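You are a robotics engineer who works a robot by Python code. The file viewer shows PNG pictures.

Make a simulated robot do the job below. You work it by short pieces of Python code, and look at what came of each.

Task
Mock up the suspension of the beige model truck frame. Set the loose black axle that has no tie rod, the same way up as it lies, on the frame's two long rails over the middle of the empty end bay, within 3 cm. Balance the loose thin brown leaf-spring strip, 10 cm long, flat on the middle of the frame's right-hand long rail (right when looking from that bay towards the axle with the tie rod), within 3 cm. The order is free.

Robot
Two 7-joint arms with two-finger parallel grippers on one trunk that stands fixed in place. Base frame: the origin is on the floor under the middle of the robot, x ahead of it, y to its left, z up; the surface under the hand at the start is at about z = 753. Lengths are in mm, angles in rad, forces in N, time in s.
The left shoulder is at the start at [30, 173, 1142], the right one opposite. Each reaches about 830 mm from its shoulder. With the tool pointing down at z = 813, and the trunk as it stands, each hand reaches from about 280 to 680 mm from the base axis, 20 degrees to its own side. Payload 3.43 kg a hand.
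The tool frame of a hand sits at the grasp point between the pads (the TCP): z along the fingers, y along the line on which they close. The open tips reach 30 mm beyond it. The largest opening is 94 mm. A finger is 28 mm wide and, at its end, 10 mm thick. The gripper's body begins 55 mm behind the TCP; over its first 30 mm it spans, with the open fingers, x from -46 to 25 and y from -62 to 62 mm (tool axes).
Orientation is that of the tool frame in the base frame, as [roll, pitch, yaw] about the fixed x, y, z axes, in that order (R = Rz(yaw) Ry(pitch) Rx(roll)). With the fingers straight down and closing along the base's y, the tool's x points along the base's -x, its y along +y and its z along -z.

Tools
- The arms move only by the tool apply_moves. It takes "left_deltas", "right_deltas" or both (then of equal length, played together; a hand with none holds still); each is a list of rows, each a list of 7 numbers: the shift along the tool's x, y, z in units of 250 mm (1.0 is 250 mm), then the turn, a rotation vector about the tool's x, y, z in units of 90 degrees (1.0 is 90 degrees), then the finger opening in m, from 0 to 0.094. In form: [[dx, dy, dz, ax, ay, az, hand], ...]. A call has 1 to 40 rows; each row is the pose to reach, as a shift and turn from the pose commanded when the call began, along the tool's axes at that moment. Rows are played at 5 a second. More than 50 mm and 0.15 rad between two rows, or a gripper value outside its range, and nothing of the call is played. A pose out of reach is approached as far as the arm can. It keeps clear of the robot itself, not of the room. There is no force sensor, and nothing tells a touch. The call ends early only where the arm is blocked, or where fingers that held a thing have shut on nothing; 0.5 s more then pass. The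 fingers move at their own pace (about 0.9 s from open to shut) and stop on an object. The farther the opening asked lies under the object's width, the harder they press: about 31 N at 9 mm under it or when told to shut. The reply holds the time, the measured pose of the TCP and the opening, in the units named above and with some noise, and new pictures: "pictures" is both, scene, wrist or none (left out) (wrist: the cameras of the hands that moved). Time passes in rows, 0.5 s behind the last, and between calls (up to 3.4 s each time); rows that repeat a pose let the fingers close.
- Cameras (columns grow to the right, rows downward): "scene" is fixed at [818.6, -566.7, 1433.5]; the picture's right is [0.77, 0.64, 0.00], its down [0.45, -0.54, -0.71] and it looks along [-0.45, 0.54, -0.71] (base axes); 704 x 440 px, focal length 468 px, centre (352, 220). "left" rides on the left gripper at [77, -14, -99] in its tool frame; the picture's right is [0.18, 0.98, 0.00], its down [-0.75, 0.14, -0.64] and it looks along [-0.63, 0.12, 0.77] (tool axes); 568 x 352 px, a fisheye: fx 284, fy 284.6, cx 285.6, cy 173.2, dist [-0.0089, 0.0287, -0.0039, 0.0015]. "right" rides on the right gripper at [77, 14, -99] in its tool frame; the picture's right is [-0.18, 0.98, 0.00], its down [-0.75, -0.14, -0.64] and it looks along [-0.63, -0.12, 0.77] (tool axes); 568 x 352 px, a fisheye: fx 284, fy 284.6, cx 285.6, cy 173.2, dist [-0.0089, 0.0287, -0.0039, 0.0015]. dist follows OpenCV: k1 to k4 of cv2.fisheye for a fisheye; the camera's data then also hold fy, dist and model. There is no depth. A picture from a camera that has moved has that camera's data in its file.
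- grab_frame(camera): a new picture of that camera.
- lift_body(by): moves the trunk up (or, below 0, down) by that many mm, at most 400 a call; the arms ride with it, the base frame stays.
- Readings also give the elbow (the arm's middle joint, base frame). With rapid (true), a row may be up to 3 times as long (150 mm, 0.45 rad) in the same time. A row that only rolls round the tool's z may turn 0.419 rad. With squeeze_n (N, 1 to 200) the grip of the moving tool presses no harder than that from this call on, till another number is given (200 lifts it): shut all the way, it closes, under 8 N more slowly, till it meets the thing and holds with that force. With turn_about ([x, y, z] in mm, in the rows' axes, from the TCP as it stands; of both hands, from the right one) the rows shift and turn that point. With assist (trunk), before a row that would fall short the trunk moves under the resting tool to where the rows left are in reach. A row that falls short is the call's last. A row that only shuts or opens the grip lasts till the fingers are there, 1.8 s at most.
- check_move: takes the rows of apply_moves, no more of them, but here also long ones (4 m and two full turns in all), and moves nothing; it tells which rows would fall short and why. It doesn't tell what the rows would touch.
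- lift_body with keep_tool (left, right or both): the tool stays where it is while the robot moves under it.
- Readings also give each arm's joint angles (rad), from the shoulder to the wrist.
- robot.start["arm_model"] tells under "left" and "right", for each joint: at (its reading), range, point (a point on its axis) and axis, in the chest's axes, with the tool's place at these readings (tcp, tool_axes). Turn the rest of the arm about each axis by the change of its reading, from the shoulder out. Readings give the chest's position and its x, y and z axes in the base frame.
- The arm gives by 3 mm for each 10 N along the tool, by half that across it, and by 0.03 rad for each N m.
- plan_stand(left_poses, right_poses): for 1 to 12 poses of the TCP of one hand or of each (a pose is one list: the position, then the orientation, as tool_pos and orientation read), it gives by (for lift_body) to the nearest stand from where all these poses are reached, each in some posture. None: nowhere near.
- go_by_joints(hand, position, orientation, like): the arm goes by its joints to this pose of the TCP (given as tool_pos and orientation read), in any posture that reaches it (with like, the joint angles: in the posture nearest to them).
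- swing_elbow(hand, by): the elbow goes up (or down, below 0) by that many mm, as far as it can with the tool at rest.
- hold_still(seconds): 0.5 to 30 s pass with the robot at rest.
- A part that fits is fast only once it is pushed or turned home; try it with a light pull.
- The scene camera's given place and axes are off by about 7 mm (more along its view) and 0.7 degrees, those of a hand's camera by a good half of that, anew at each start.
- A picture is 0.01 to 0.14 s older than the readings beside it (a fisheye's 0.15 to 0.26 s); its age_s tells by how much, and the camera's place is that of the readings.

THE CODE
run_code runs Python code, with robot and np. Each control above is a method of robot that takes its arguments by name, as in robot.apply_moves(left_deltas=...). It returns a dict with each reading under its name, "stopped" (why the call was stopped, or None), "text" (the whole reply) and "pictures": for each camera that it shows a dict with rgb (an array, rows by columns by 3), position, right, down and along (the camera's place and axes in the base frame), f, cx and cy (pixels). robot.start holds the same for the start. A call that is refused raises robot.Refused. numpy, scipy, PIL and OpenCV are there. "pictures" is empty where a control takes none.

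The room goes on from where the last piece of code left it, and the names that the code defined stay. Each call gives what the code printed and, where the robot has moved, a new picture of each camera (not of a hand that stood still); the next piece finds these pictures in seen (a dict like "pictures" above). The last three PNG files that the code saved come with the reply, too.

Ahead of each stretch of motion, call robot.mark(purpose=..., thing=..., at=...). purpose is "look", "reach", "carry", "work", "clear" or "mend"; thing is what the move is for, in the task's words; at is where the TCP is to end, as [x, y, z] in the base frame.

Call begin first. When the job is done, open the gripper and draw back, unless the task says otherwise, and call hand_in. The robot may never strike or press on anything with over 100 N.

Request:
begin()

```text
The code runs in /workdir/runs/start0.
time: 0.0
left_tool_pos: [533.1, 165.5, 970.5]
left_orientation: [3.141, 0.0, -3.14]
left_grip_width: 93.7
left_joint angles: [-0.225, 0.82, -0.29, 1.492, -0.183, 0.867, 0.143]
left_elbow: [286.4, 193.1, 1340.9]
right_tool_pos: [502.8, -300.3, 1029.6]
right_orientation: [-3.141, 0.001, 3.141]
right_grip_width: 93.8
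right_joint angles: [0.106, 0.581, -0.11, 1.52, -0.339, 0.998, -0.017]
right_elbow: [235.5, -283.9, 1370.2]
trunk travel left (down, up): [-259.0, 151.0]
chest position: [0.0, -0.9, 1141.7]
chest axes: [[1.0, -0.0002, 0.0], [0.0002, 1.0, 0.0], [0.0, 0.0, 1.0]]
at 0 s; pictures: scene, right, left
```

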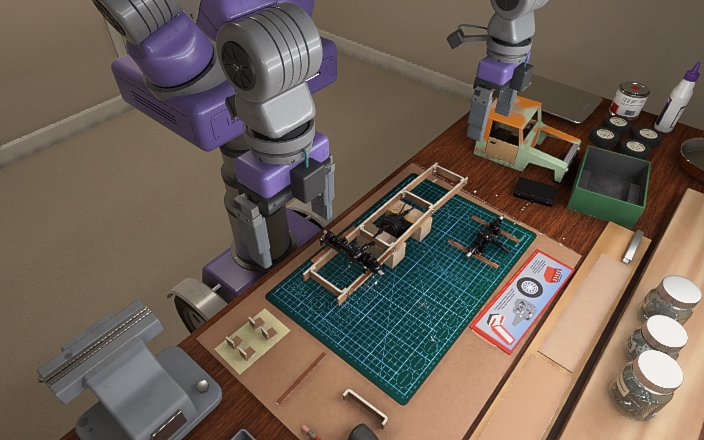

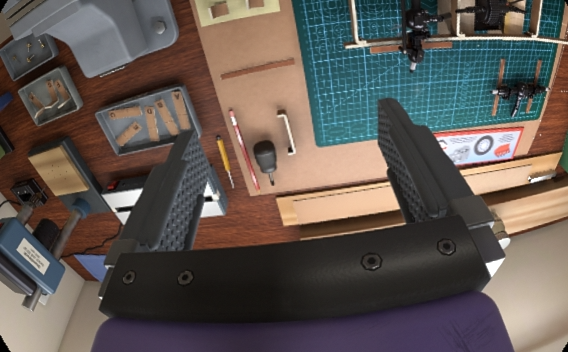

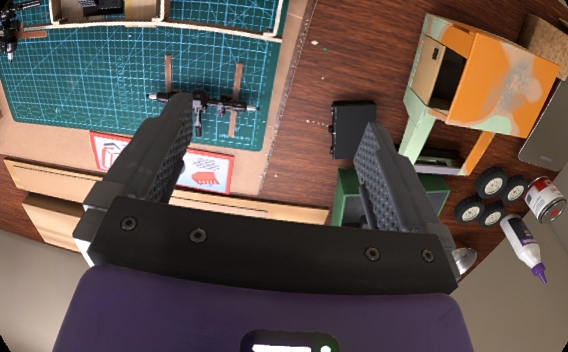

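```python
from PIL import Image
import cv2
P=robot.start['pictures']
for k,v in P.items():
    print(k,{a:b for a,b in v.items() if a!='rgb'})
def crop(pic,box,s,name):
    im=Image.fromarray(pic['rgb'] if isinstance(pic,dict) else pic).crop(box)
    im=im.resize((im.width*s,im.height*s),Image.BICUBIC); im.save(name)
crop(P['scene'],(290,150,540,320),5,'a.png')
crop(P['right'],(320,0,568,150),5,'b.png')
crop(P['left'],(0,0,290,170),5,'c.png')
print(robot.start.keys()); print(robot.start['arm_model'])
```

```text
scene {'position': array([ 818.6, -566.7, 1433.5]), 'right': array([0.7684, 0.64  , 0.    ]), 'down': array([ 0.4529, -0.5438, -0.7065]), 'along': array([-0.4521,  0.5429, -0.7077]), 'f': 468.0, 'cx': 352.0, 'cy': 220.0, 'age_s': 0.023}
right {'position': array([ 426.1, -284.4, 1128.4]), 'right': array([ 1.856e-01,  9.826e-01, -1.000e-04]), 'down': array([ 0.7528, -0.1422,  0.6428]), 'along': array([ 0.6315, -0.1194, -0.7661]), 'f': 284.0, 'cx': 285.6, 'cy': 173.2, 'fy': 284.6, 'dist': array([-0.0089,  0.0287, -0.0039,  0.0015]), 'model': 'fisheye', 'age_s': 0.225}
left {'position': array([ 455.5,  150.6, 1070.2]), 'right': array([-1.845e-01,  9.828e-01, -5.000e-04]), 'down': array([0.7536, 0.1419, 0.6418]), 'along': array([ 0.6308,  0.1181, -0.7669]), 'f': 284.0, 'cx': 285.6, 'cy': 173.2, 'fy': 284.6, 'dist': array([-0.0089,  0.0287, -0.0039,  0.0015]), 'model': 'fisheye', 'age_s': 0.257}
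dict_keys(['stopped', 'text', 'time', 'left_tool_pos', 'left_orientation', 'left_grip_width', 'left_joint angles', 'left_elbow', 'right_tool_pos', 'right_orientation', 'right_grip_width', 'right_joint angles', 'right_elbow', 'trunk travel left (down, up)', 'chest position', 'chest axes', 'pictures', 'arm_model'])
{'left': {'at': [-0.22515, 0.82048, -0.2899, 1.49138, -0.18309, 0.8676, 0.14312], 'range': [[-2.25147, 2.25147], [-1.46608, 2.05949], [-2.56563, 2.56563], [0.03491, 2.56563], [-2.86234, 2.86234], [-2.00713, 2.00713], [-3.00197, 3.00197]], 'point': [[30.0, 119.2, -148.5], [30.0, 173.4, 0.0], [99.0, 181.2, 67.4], [284.8, 195.2, 199.6], [379.9, 188.0, 164.6], [532.7, 166.0, 33.8], [532.7, 166.0, -36.2]], 'axis': [[0.0, 0.3429, 0.9394], [0.2233, 0.9157, -0.3342], [-0.713, -0.0804, -0.6965], [0.024, 0.99, -0.1388], [-0.7551, 0.1089, 0.6465], [0.1429, 0.9897, 0.0001], [-0.0002, -0.0001, 1.0]], 'slides': [False, False, False, False, False, False, False], 'tcp': [532.8, 166.0, -171.2], 'tool_axes': [[-1.0, 0.0003, -0.0002], [0.0003, 1.0, 0.0001], [0.0002, 0.0001, -1.0]]}, 'right': {'at': [0.10577, 0.58207, -0.11048, 1.52018, -0.3379, 0.9985, -0.01798], 'range': [[-2.25147, 2.25147], [-1.46608, 2.05949], [-2.56563, 2.56563], [0.03491, 2.56563], [-2.86234, 2.86234], [-2.00713, 2.00713], [-3.00197, 3.00197]], 'point': [[30.0, -119.2, -148.5], [30.0, -173.4, 0.0], [82.9, -206.4, 74.0], [235.1, -283.3, 226.0], [333.1, -296.9, 202.5], [503.2, -300.0, 93.0], [503.2, -300.0, 23.0]], 'axis': [[0.0, 0.3429, -0.9394], [0.1057, 0.9341, 0.341], [0.5466, -0.341, 0.7648], [0.1966, 0.9401, 0.2786], [0.8406, -0.0153, -0.5415], [0.0182, 0.9998, 0.0], [0.0001, 0.0, -1.0]], 'slides': [False, False, False, False, False, False, False], 'tcp': [503.2, -300.0, -112.0], 'tool_axes': [[-1.0, 0.0002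, -0.0001], [0.0002, 1.0, 0.0], [0.0001, 0.0, -1.0]]}}
at 0 s; pictures: a.png, b.png, c.png
```

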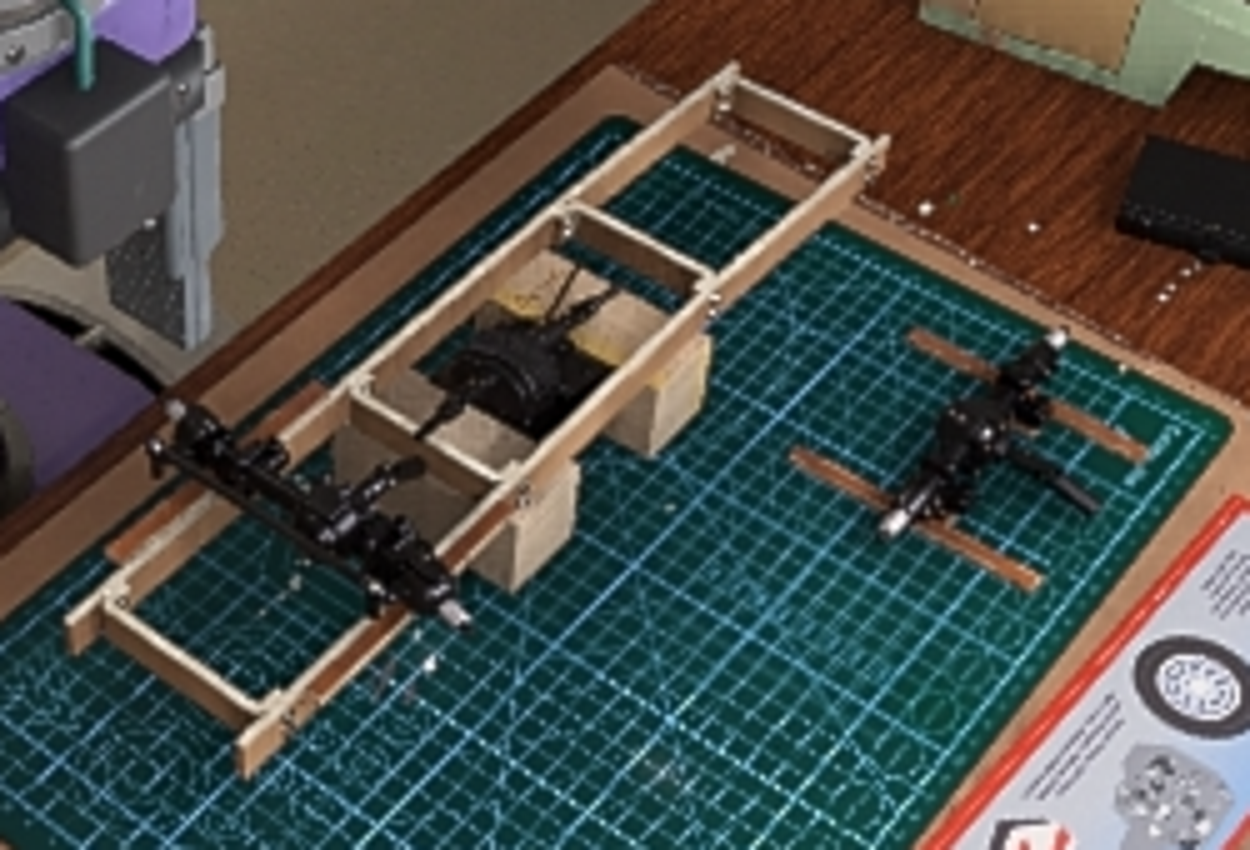

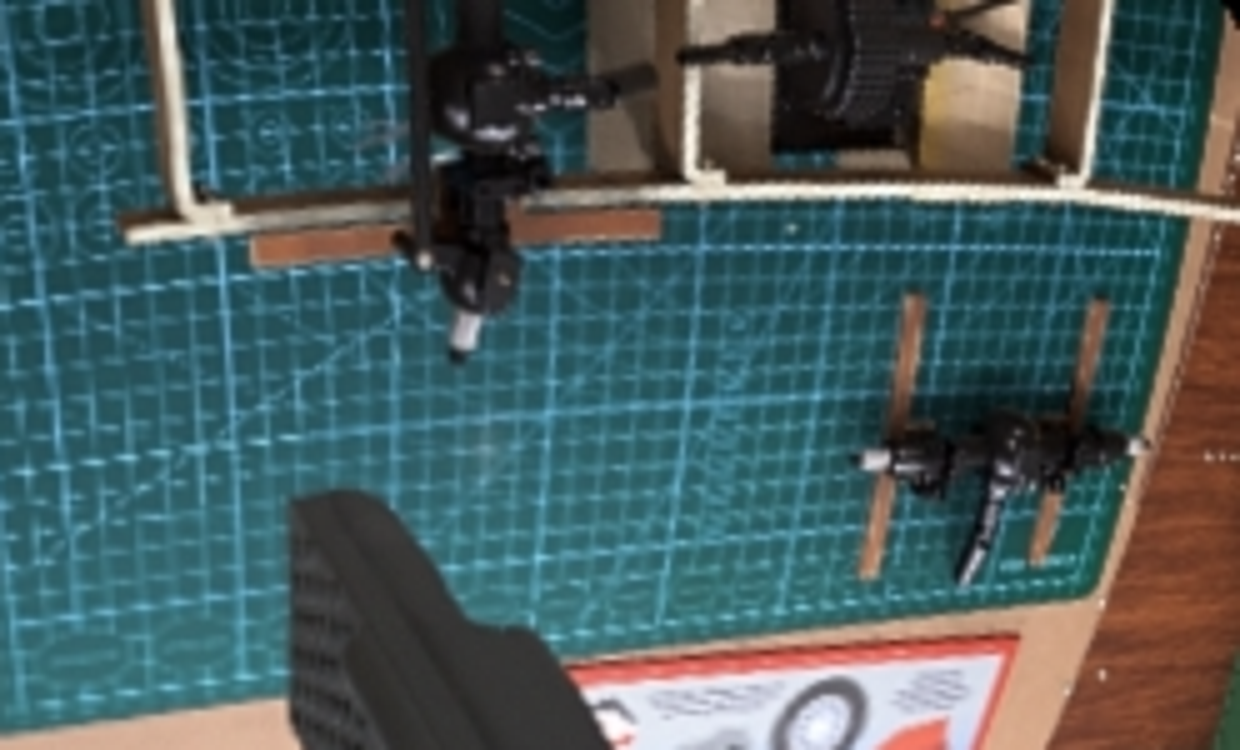

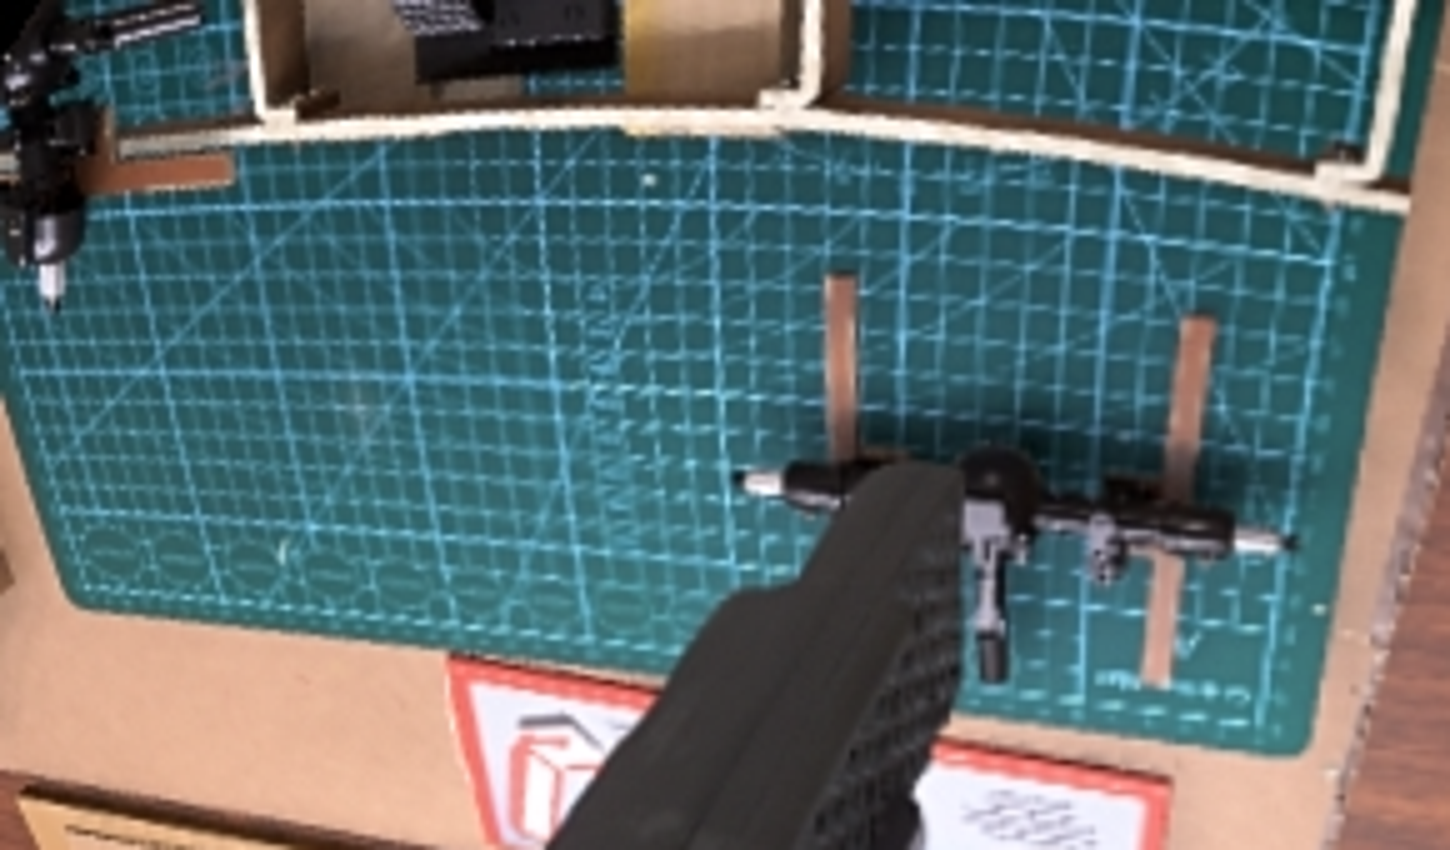

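```python
def ray(p,u,v):
    if p.get('model')=='fisheye':
        K=np.array([[p['f'],0,p['cx']],[0,p['fy'],p['cy']],[0,0,1]])
        x,y=cv2.fisheye.undistortPoints(np.array([[[u,v]]],float),K,np.array(p['dist'],float))[0,0]
    else:
        x=(u-p['cx'])/p['f'];y=(v-p['cy'])/p['f']
    d=x*np.array(p['right'])+y*np.array(p['down'])+np.array(p['along'])
    return np.array(p['position'],float),d/np.linalg.norm(d)
def atz(p,u,v,z):
    o,d=ray(p,u,v); return o+d*(z-o[2])/d[2]
def proj(p,X):
    X=np.atleast_2d(np.array(X,float))-p['position']
    c=np.stack([X@p['right'],X@p['down'],X@p['along']],1)
    if p.get('model')=='fisheye':
        r=np.hypot(c[:,0],c[:,1]);th=np.arctan2(r,c[:,2]);k=p['dist']
        td=th*(1+k[0]*th**2+k[1]*th**4+k[2]*th**6+k[3]*th**8)
        return np.stack([p['cx']+p['f']*td*c[:,0]/(r+1e-9),p['cy']+p['fy']*td*c[:,1]/(r+1e-9)],1)
    return np.stack([p['cx']+p['f']*c[:,0]/c[:,2],p['cy']+p['f']*c[:,1]/c[:,2]],1)
def tri(*obs):
    A=np.zeros((3,3));b=np.zeros(3);rs=[]
    for p,u,v in obs:
        o,d=ray(p,u,v);M=np.eye(3)-np.outer(d,d);A+=M;b+=M@o;rs.append((o,M))
    X=np.linalg.solve(A,b)
    return X.round(1),[round(float(np.linalg.norm(M@(X-o))),1) for o,M in rs]
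def avg(cam,n=6):
    ps=[robot.grab_frame(camera=cam)['pictures'][cam] for i in range(n)]
    p=dict(ps[-1]);p['rgb']=np.mean([q['rgb'] for q in ps],0).round().astype(np.uint8)
    for k in ['position','right','down','along']: p[k]=np.mean([q[k] for q in ps],0)
    return p
def ortho(p,xr,yr,z,s,name=None):
    # image: rows = x growing down, columns = y growing right
    xs=np.arange(xr[0],xr[1],1/s);ys=np.arange(yr[0],yr[1],1/s)
    X,Y=np.meshgrid(xs,ys,indexing='ij')
    uv=proj(p,np.stack([X.ravel(),Y.ravel(),np.full(X.size,z)],1)).astype(np.float32)
    im=cv2.remap(p['rgb'],uv[:,0].reshape(X.shape),uv[:,1].reshape(X.shape),cv2.INTER_CUBIC)
    im=np.ascontiguousarray(im)
    st=20 if s<6 else 10
    for x in range(int(np.ceil(xr[0]/st)*st),int(xr[1]),st):
        r=int((x-xr[0])*s);cv2.line(im,(0,r),(10,r),(255,255,0),1);cv2.putText(im,str(x),(12,r+4),0,0.4,(255,255,0),1)
    for y in range(int(np.ceil(yr[0]/st)*st),int(yr[1]),st):
        c=int((y-yr[0])*s);cv2.line(im,(c,0),(c,10),(255,255,0),1);cv2.putText(im,str(y),(c-12,22),0,0.4,(255,255,0),1)
    if name: Image.fromarray(im).save(name)
    return im
S0=avg('scene');L0=avg('left');R0=avg('right')
a=lambda x,y:(S0,290+(x+.5)/5-.5,150+(y+.5)/5-.5)
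b=lambda x,y:(R0,320+(x+.5)/5-.5,(y+.5)/5-.5)
c=lambda x,y:(L0,(x+.5)/5-.5,(y+.5)/5-.5)
for n,o in dict(
 sp1=(a(793,456),b(914,295),c(840,276)),
 sp2=(a(910,335),b(1098,301),c(1198,318)),
 sp3=(a(1146,453),b(1038,563),c(1156,686)),
 sp4=(a(1038,584),b(868,579)),
 end1=(a(893,523),b(875,460),c(765,484)),
 end2=(a(1057,338),b(1134,447),c(1256,541)),
 fend=(a(455,613),b(464,332),c(51,284)),
 j2=(a(508,478),b(695,180),c(272,118)),
 j3=(a(710,277),b(1082,180),c(806,100)),
 j4=(a(868,150),c(1368,176)),
 j1=(a(262,710),b(188,214)),
 crumb=(a(669,507),b(793,228),c(650,179)),
 ).items():
    print(n,tri(*o), tri(*o[1:]) if len(o)==3 else '')
crop(S0,(200,290,420,440),5,'a.png')
crop(R0,(190,0,360,130),7,'b.png')
```

```text
sp1 (array([564.3,  31.4, 756.9]), [3.5, 3.5, 3.0]) (array([561.6,  31.6, 761.6]), [1.5, 1.5])
sp2 (array([565.9, 118.5, 757.5]), [3.3, 3.0, 3.6]) (array([563. , 117.3, 762.2]), [1.9, 1.9])
sp3 (array([669.1, 118.9, 757.5]), [4.1, 4.1, 4.7]) (array([663.4, 116.7, 763.6]), [2.3, 2.3])
sp4 (array([670.8,  37.8, 754.1]), [2.9, 2.9]) 
end1 (array([615.6,  15.4, 769.3]), [3.6, 3.9, 3.2]) (array([612.2,  15.7, 774.1]), [1.8, 1.8])
end2 (array([615.9, 140.8, 770.3]), [4.4, 3.7, 5.0]) (array([611. , 138.2, 776.1]), [2.4, 2.4])
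fend (array([ 543.5, -159.3,  823.9]), [2.8, 2.8, 0.2]) (array([ 543.2, -157.2,  826. ]), [0.4, 0.4])
j2 (array([512.6, -89.1, 809.5]), [2.6, 2.7, 1.5]) (array([511.5, -87.8, 812.2]), [0.9, 0.9])
j3 (array([510.2,  44.1, 811.1]), [3.1, 2.7, 2.1]) (array([508.6,  44.3, 814.5]), [0.9, 0.9])
j4 (array([516.2, 151.5, 805.3]), [3.5, 3.5]) 
j1 (array([ 513.1, -221.1,  807.6]), [3.3, 3.3]) 
crumb (array([542.1, -20. , 755.8]), [3.4, 3.7, 2.2]) (array([540.3, -18.9, 760.2]), [1.3, 1.3])
at 0 s; pictures: a.png, b.png
```

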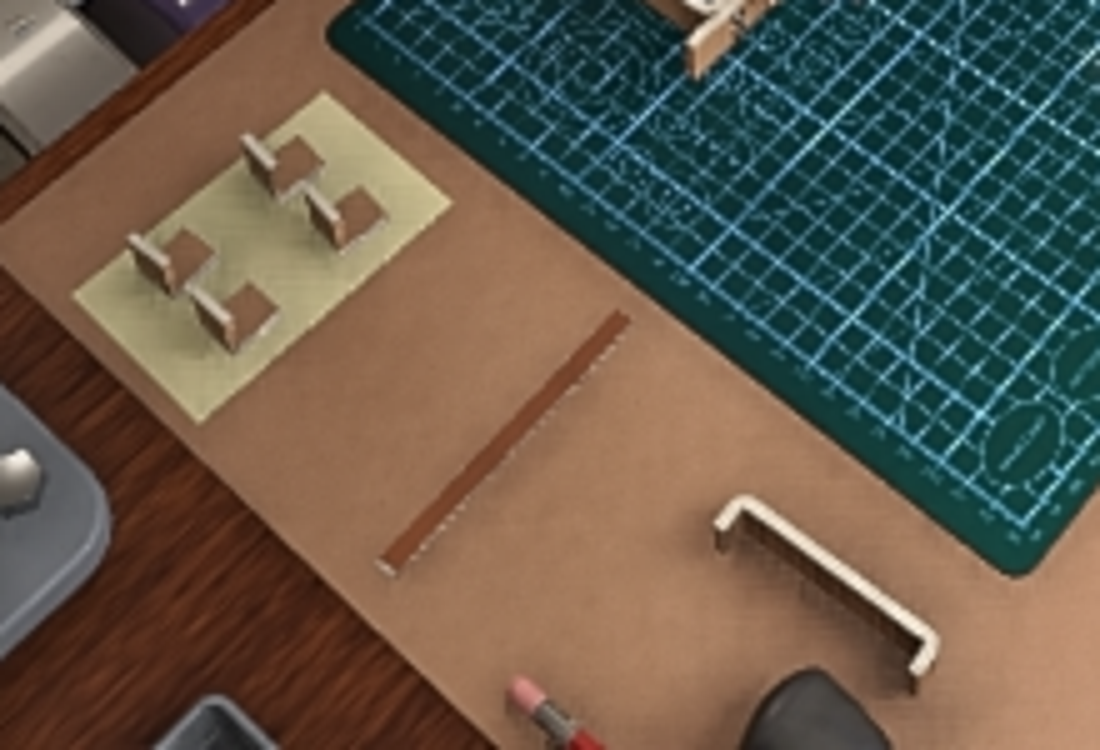

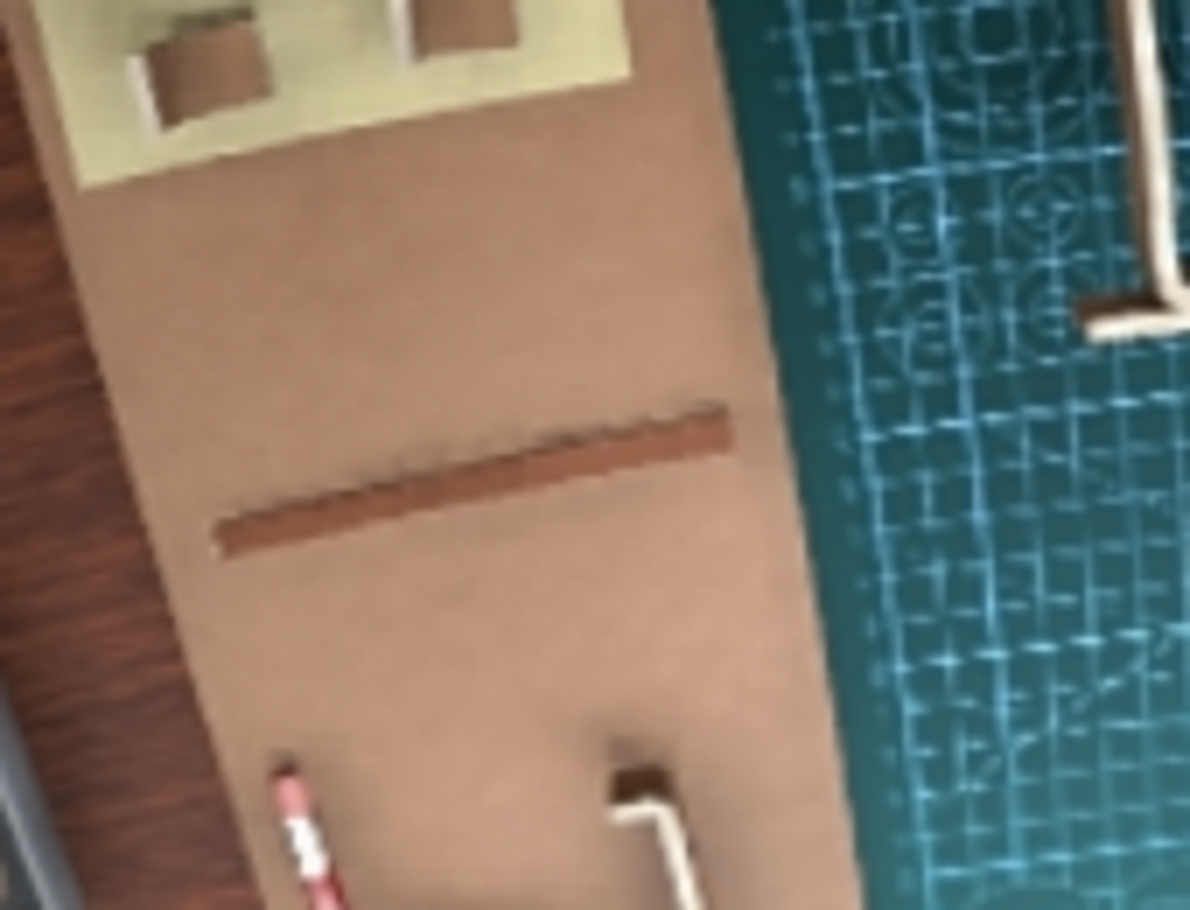

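```python
ims=[ortho(p,(390,720),(-440,200),754,2) for p in (S0,R0,L0)]
for im,n in zip(ims,'abc'): Image.fromarray(im).save(n+'.png')
a2=lambda x,y:(S0,200+(x+.5)/5-.5,290+(y+.5)/5-.5)
b2=lambda x,y:(R0,190+(x+.5)/7-.5,(y+.5)/7-.5)
print(tri(a2(622,315),b2(730,430)),tri(a2(388,565),b2(220,540)),tri(a2(452,203),b2(632,76)),tri(a2(200,422),b2(82,190)))
```

```text
(array([ 542.2, -299. ,  750.2]), [4.3, 4.3]) (array([ 544. , -404.2,  748.7]), [4.3, 4.3]) (array([ 469.8, -304.1,  747.5]), [4.2, 4.2]) (array([ 466.2, -410.3,  748. ]), [4.3, 4.3])
at 0 s; pictures: a.png, b.png, c.png
```

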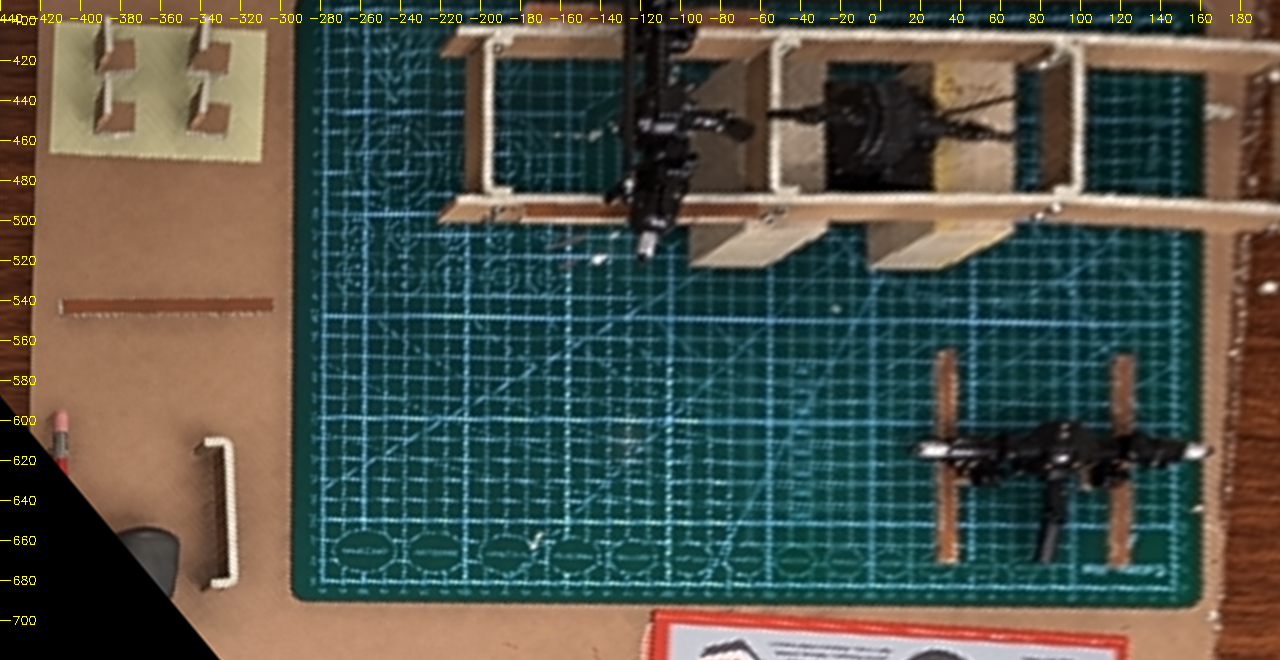

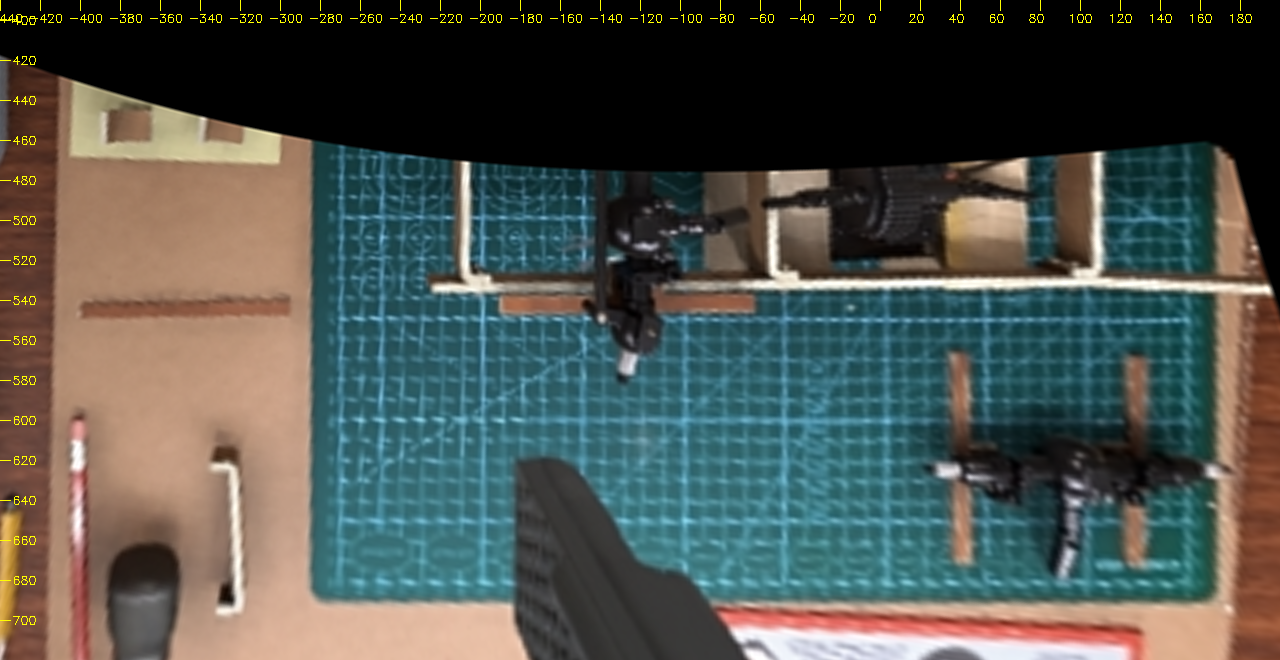

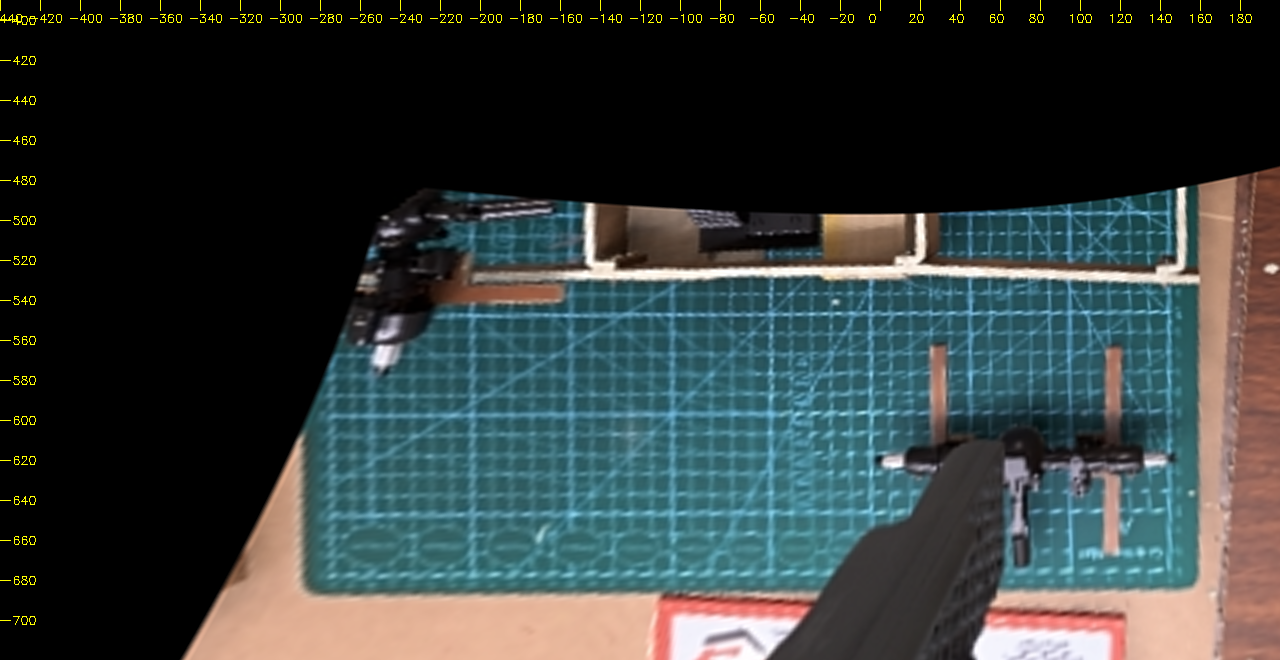

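```python
crop(S0,(440,205,530,275),14,'a.png')
crop(L0,(140,48,265,145),10,'b.png')
crop(S0,(298,215,408,310),11,'c.png')
```

```text
at 0 s; pictures: a.png, b.png, c.png
```

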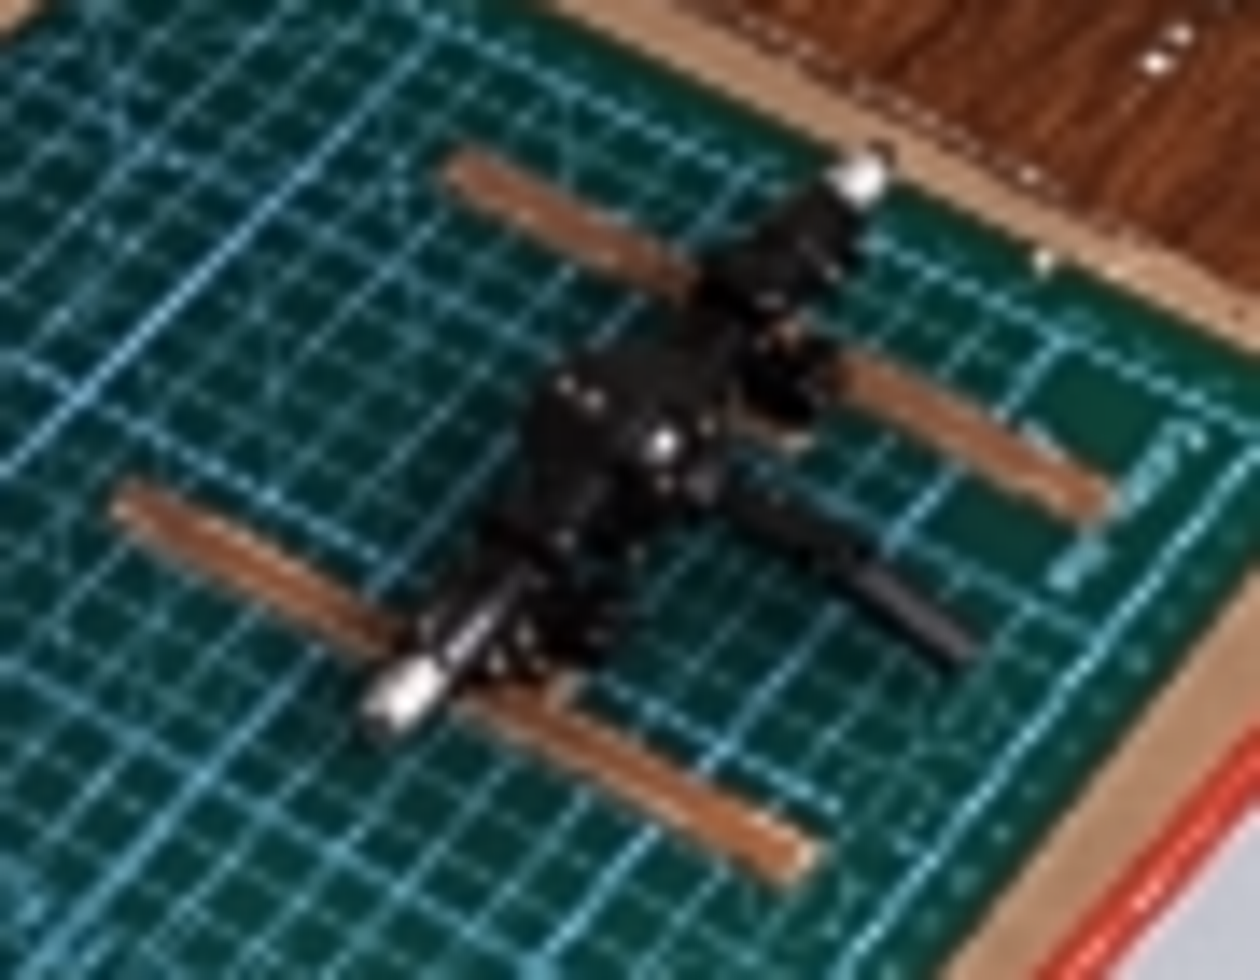

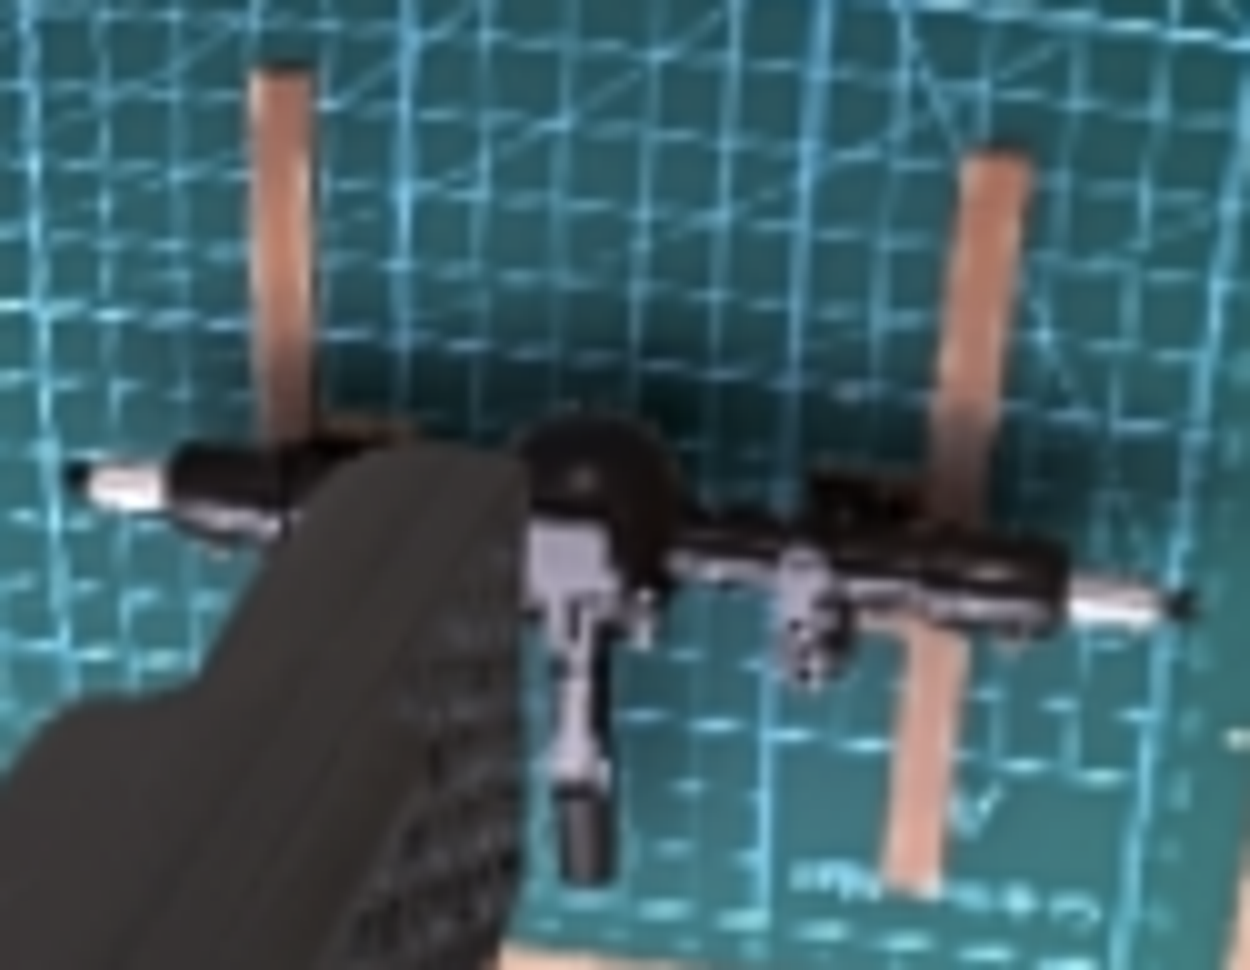

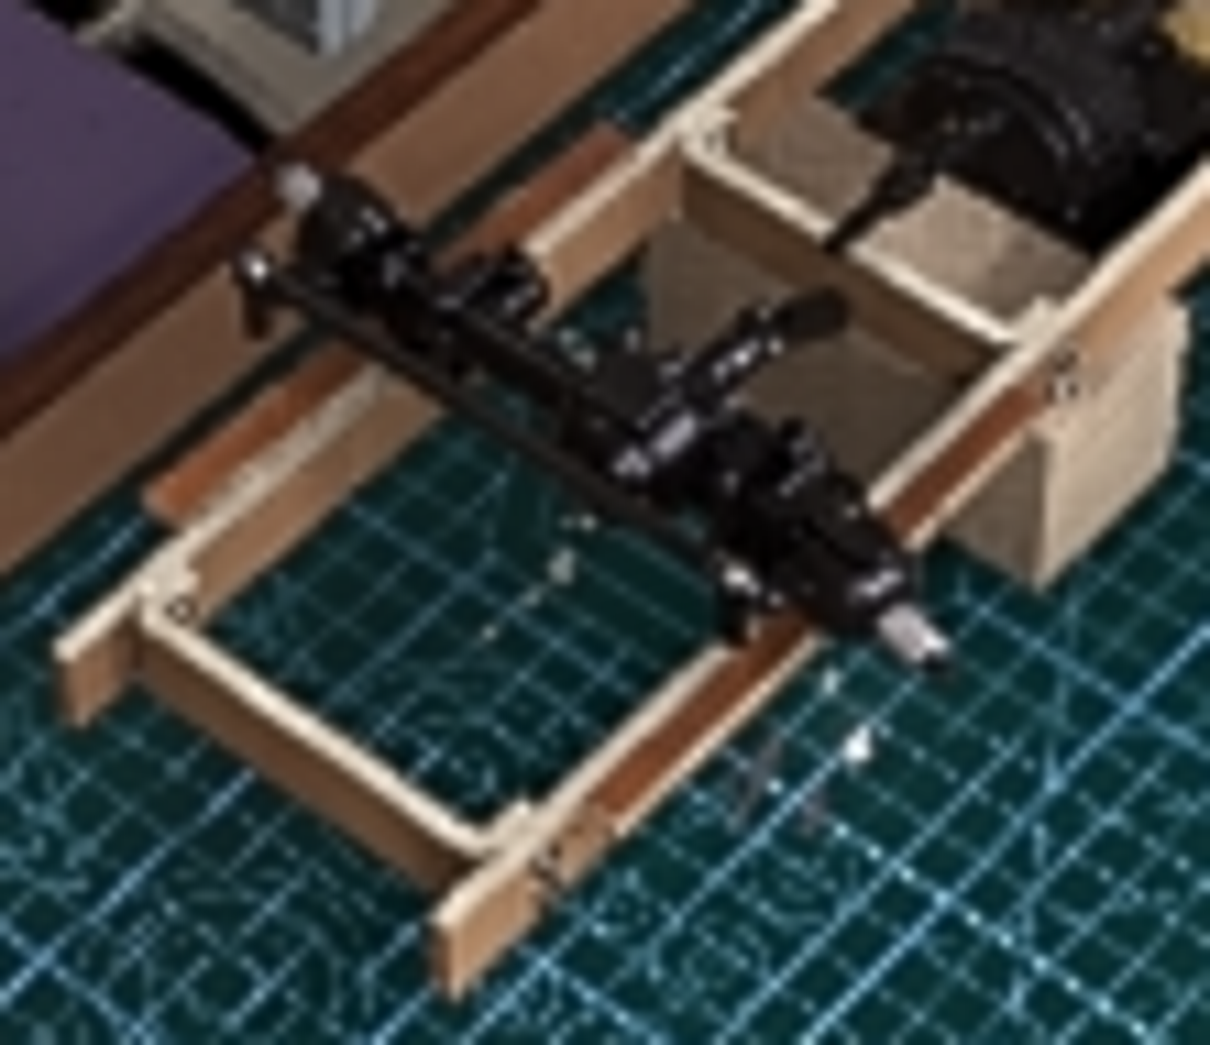

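```python
from scipy.spatial.transform import Rotation as Rot, Slerp
from scipy.optimize import least_squares
from scipy.ndimage import map_coordinates
def avg(cam,n=8):
    rs=[robot.grab_frame(camera=cam) for i in range(n)]
    ps=[r['pictures'][cam] for r in rs]
    p=dict(ps[-1]);p['rgb']=np.mean([q['rgb'] for q in ps],0).round().astype(np.uint8)
    for k in ['position','right','down','along']: p[k]=np.mean([q[k] for q in ps],0)
    p['cam']=cam;p['sd']=np.std([q['position'] for q in ps],0)
    p['keys']=list(rs[-1].keys())
    if cam+'_tool_pos' in rs[-1]:
        p['tp']=np.mean([r[cam+'_tool_pos'] for r in rs],0)
        p['tR']=Rot.from_euler('xyz',[r[cam+'_orientation'] for r in rs]).mean()
    return p
t=avg('left');print({k:v for k,v in t.items() if k!='rgb'})
print(robot.grab_frame(camera='left')['text'])
crop(L0,(60,80,260,240),5,'a.png');crop(L0,(320,100,490,270),5,'b.png');crop(S0,(215,140,345,275),7,'c.png')
```

```text
{'position': array([ 455.5,  150.6, 1070.2]), 'right': array([-1.845e-01,  9.828e-01, -5.000e-04]), 'down': array([0.7536, 0.1419, 0.6418]), 'along': array([ 0.6308,  0.1181, -0.7669]), 'f': 284.0, 'cx': 285.6, 'cy': 173.2, 'fy': 284.6, 'dist': array([-0.0089,  0.0287, -0.0039,  0.0015]), 'model': 'fisheye', 'age_s': 0.257, 'cam': 'left', 'sd': array([0., 0., 0.]), 'keys': ['stopped', 'text', 'taken', 'pictures']}
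taken
at 0 s; pictures: a.png, b.png, c.png
```

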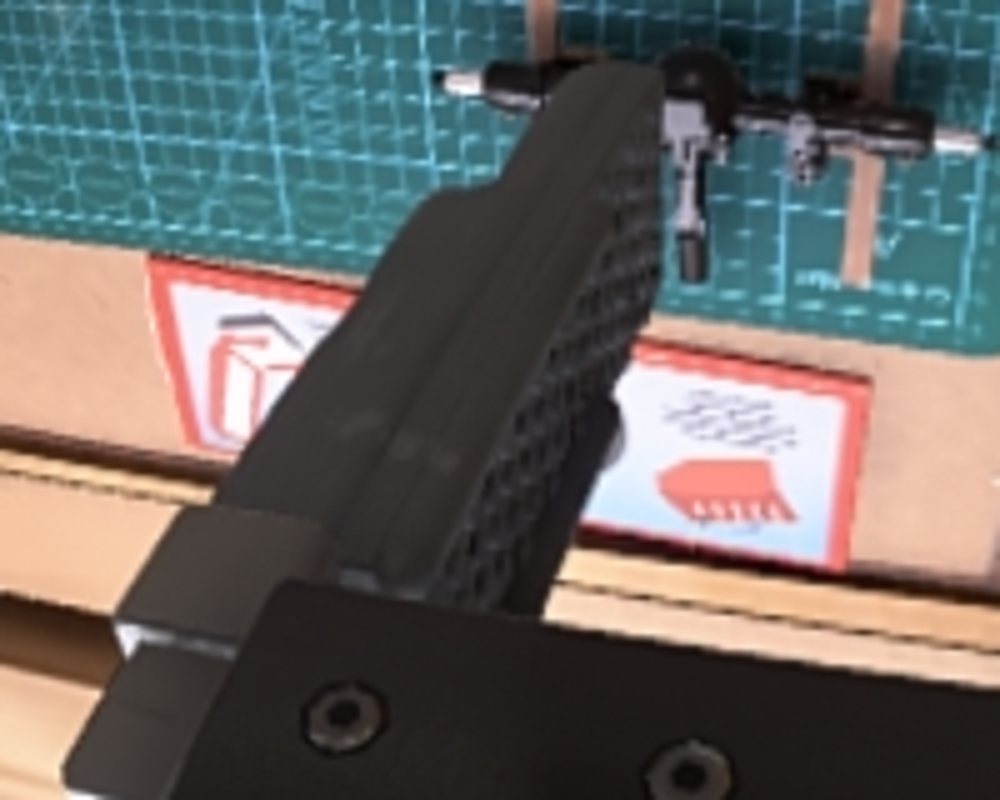

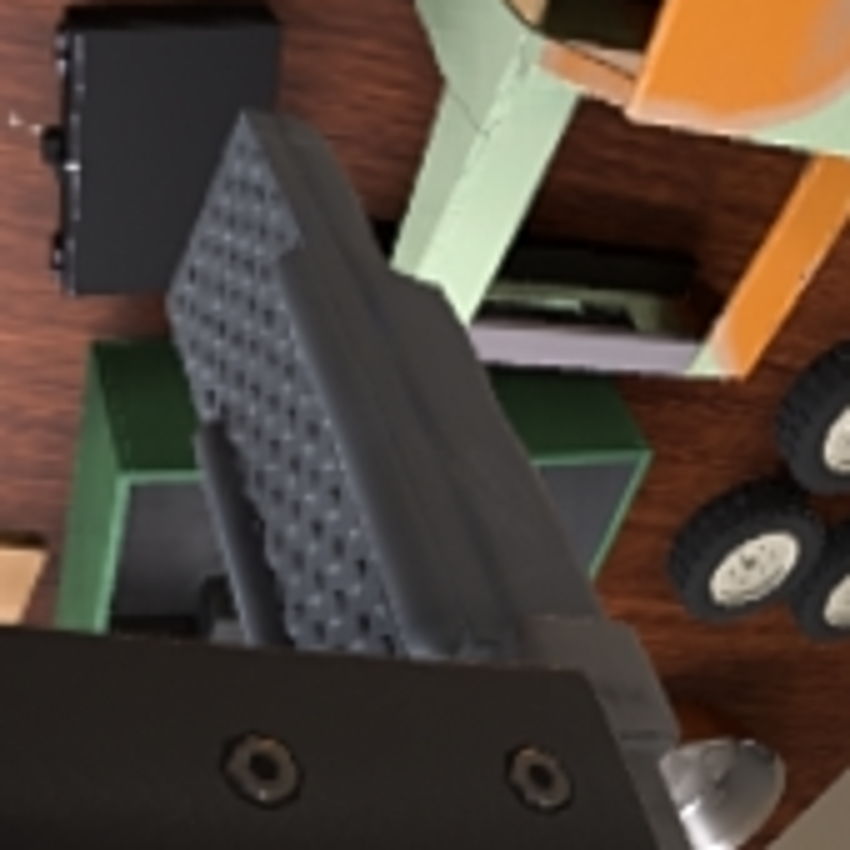

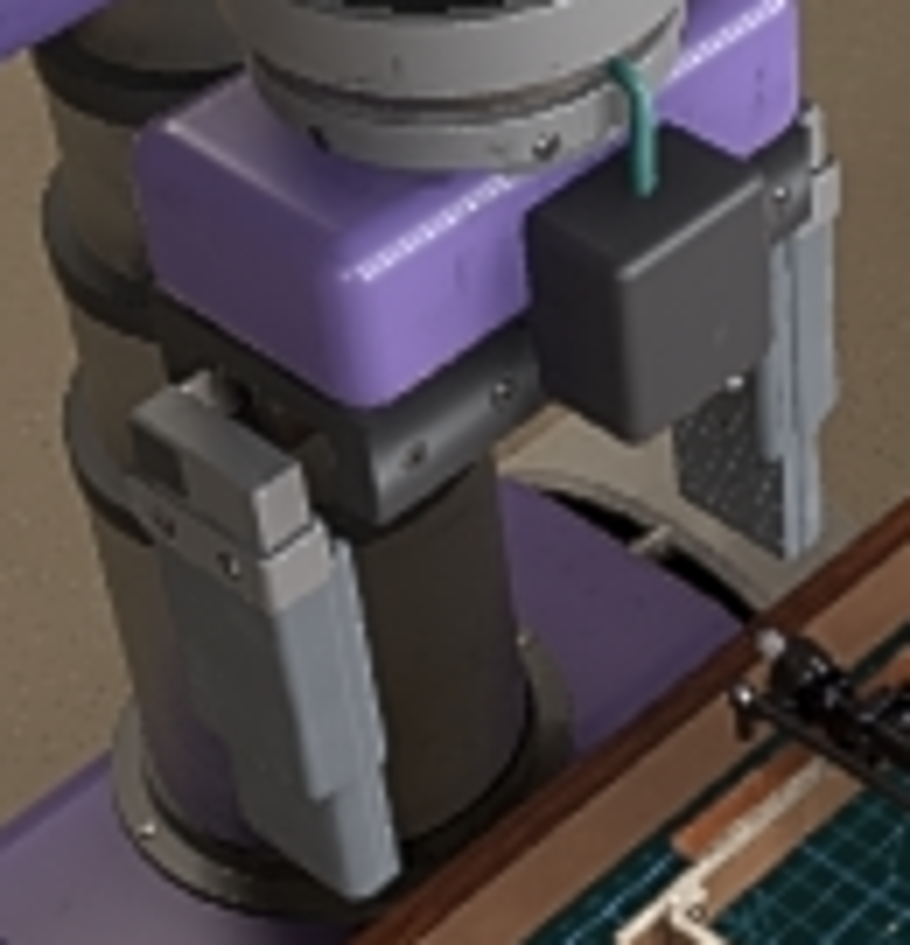

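```python
S0['cam']='scene';L0['cam']='left';R0['cam']='right'
def corr(p,e):
    M=np.stack([p['right'],p['down'],p['along']],1);U,_,Vt=np.linalg.svd(M);M=U@Vt
    q=dict(p);q['position']=p['position']+M@e[:3];M2=M@Rot.from_rotvec(e[3:6]).as_matrix()
    q['right'],q['down'],q['along']=M2.T
    return q
def rays(p,uv):
    uv=np.asarray(uv,float)
    if p.get('model')=='fisheye':
        K=np.array([[p['f'],0,p['cx']],[0,p['fy'],p['cy']],[0,0,1]])
        xy=cv2.fisheye.undistortPoints(uv[None],K,np.array(p['dist'],float))[0]
    else: xy=(uv-[p['cx'],p['cy']])/p['f']
    return np.c_[xy,np.ones(len(xy))]
def mat2w(m,g):  # m: x0,y0,z,psi,sx,sy ; g grid coords in cells
    c,s=np.cos(m[3]),np.sin(m[3]);a=g[:,0]*m[4];b=g[:,1]*m[5]
    return np.stack([m[0]+c*a-s*b,m[1]+s*a+c*b,np.full(len(g),m[2])],1)
def detect(p,m,rng=0.35,minpx=5):
    im=p['rgb'].astype(float);out=[]
    t=np.linspace(-.5,.5,41);w=np.linspace(-.25,.25,7)
    T,W=np.meshgrid(t,w)
    for ax in (0,1):
      for i in range(-19,8):
        for j in range(-26,15):
            g0=np.array([i,j+.5]) if ax==0 else np.array([i+.5,j])
            n=np.eye(2)[ax];al=np.eye(2)[1-ax]
            e=proj(p,mat2w(m,np.array([g0-.5*n,g0+.5*n])))
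            if np.linalg.norm(e[0]-e[1])<minpx: continue
            if e.min()<4 or e[:,0].max()>im.shape[1]-5 or e[:,1].max()>im.shape[0]-5: continue
            uv=proj(p,mat2w(m,g0+T.reshape(-1,1)*n+W.reshape(-1,1)*al))
            v=np.stack([map_coordinates(im[...,k],[uv[:,1],uv[:,0]],order=1) for k in range(3)],1)
            if (v[:,1]-v[:,0]).min()<18: continue
            pr=v[:,2].reshape(T.shape).mean(0);k=pr.argmax()
            if abs(t[k])>rng: continue
            base=max(pr[:k+1].min(),pr[k:].min())
            if pr[k]-base<18: continue
            ww=np.clip(pr-base-.4*(pr[k]-base),0,None)
            idx=np.nonzero(ww)[0]
            if idx[-1]-idx[0]+1!=len(idx) or len(idx)>20: continue
            tc=(ww*t).sum()/ww.sum()
            out.append([ax,*g0,*proj(p,mat2w(m,np.array([g0+tc*n])))[0],tc])
    return np.array(out)
def gres(p,m,D):
    al=np.eye(2)[1-D[:,0].astype(int)]
    A=proj(p,mat2w(m,D[:,1:3]-.1*al));B=proj(p,mat2w(m,D[:,1:3]+.1*al))
    d=B-A;d/=np.linalg.norm(d,axis=1)[:,None];r=D[:,3:5]-A
    return r[:,0]*d[:,1]-r[:,1]*d[:,0]
for p,m in ((L0,[597.5,-3.5,754,0,10.05,10.05]),(R0,[600,3,754,-0.002,10.1,10.1]),(S0,[601,-4.5,754,-0.007,10.2,10.17])):
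    p['D']=detect(p,np.array(m),minpx=3.5)
    for it in range(2):
        s=least_squares(lambda e:gres(corr(p,e),m,p['D']),np.zeros(6),loss='soft_l1',f_scale=.2,x_scale=[1,1,1,.003,.003,.003])
        p['D']=detect(corr(p,s.x),np.array(m),rng=.2,minpx=3.5)
    print(p['cam'],len(p['D']),np.median(abs(s.fun)),s.x.round(4))
st=robot.start
for p,h in ((L0,'left'),(R0,'right')):
    p['tp']=np.array(st[h+'_tool_pos']);p['tR']=Rot.from_euler('xyz',st[h+'_orientation'])
    Ri=p['tR'].inv()
    print(h,Ri.apply(p['position']-p['tp']),Ri.apply(p['right']),Ri.apply(p['down']),Ri.apply(p['along']))
    print(proj(p,p['tp']+p['tR'].apply([[14,-47,30],[-14,-47,30],[14,47,30],[-14,47,30]])))
crop(R0,(150,110,240,200),10,'a.png');crop(R0,(355,85,445,175),10,'b.png')
```

```text
left 644 0.11573643670389233 [ 2.3304e+00  4.1099e+00 -1.9984e+00  2.7000e-03 -3.0000e-04  5.3000e-03]
right 593 0.13094200486392682 [-1.1348e+00  2.5069e+00  1.3821e+00  7.0000e-03  2.8000e-03  1.0000e-04]
scene 926 0.09149433037409119 [-9.239e-01  6.387e+00 -8.201e-01  7.000e-03  7.000e-04 -1.300e-03]
left [ 77.62363211 -14.71730108 -99.70873977] [0.18293451 0.98309213 0.00108263] [-0.75382504  0.14107994 -0.6417165 ] [-0.63098729  0.11664068  0.76696926]
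[[200.36351277  94.51200075]
 [199.38844919 139.75114634]
 [376.42275164 124.02722992]
 [359.85233625 163.97597178]]
right [ 76.61057138  15.79593829 -98.88603888] [-1.85017434e-01  9.82709820e-01 -2.97388976e-04] [-0.75352657 -0.14213431 -0.64196267] [-0.63080424 -0.11857129  0.76680159]
[[192.46985393 123.64619325]
 [209.38512265 163.79886133]
 [369.59595623  93.44121017]
 [370.82538832 139.14338753]]
at 0 s; pictures: a.png, b.png
```

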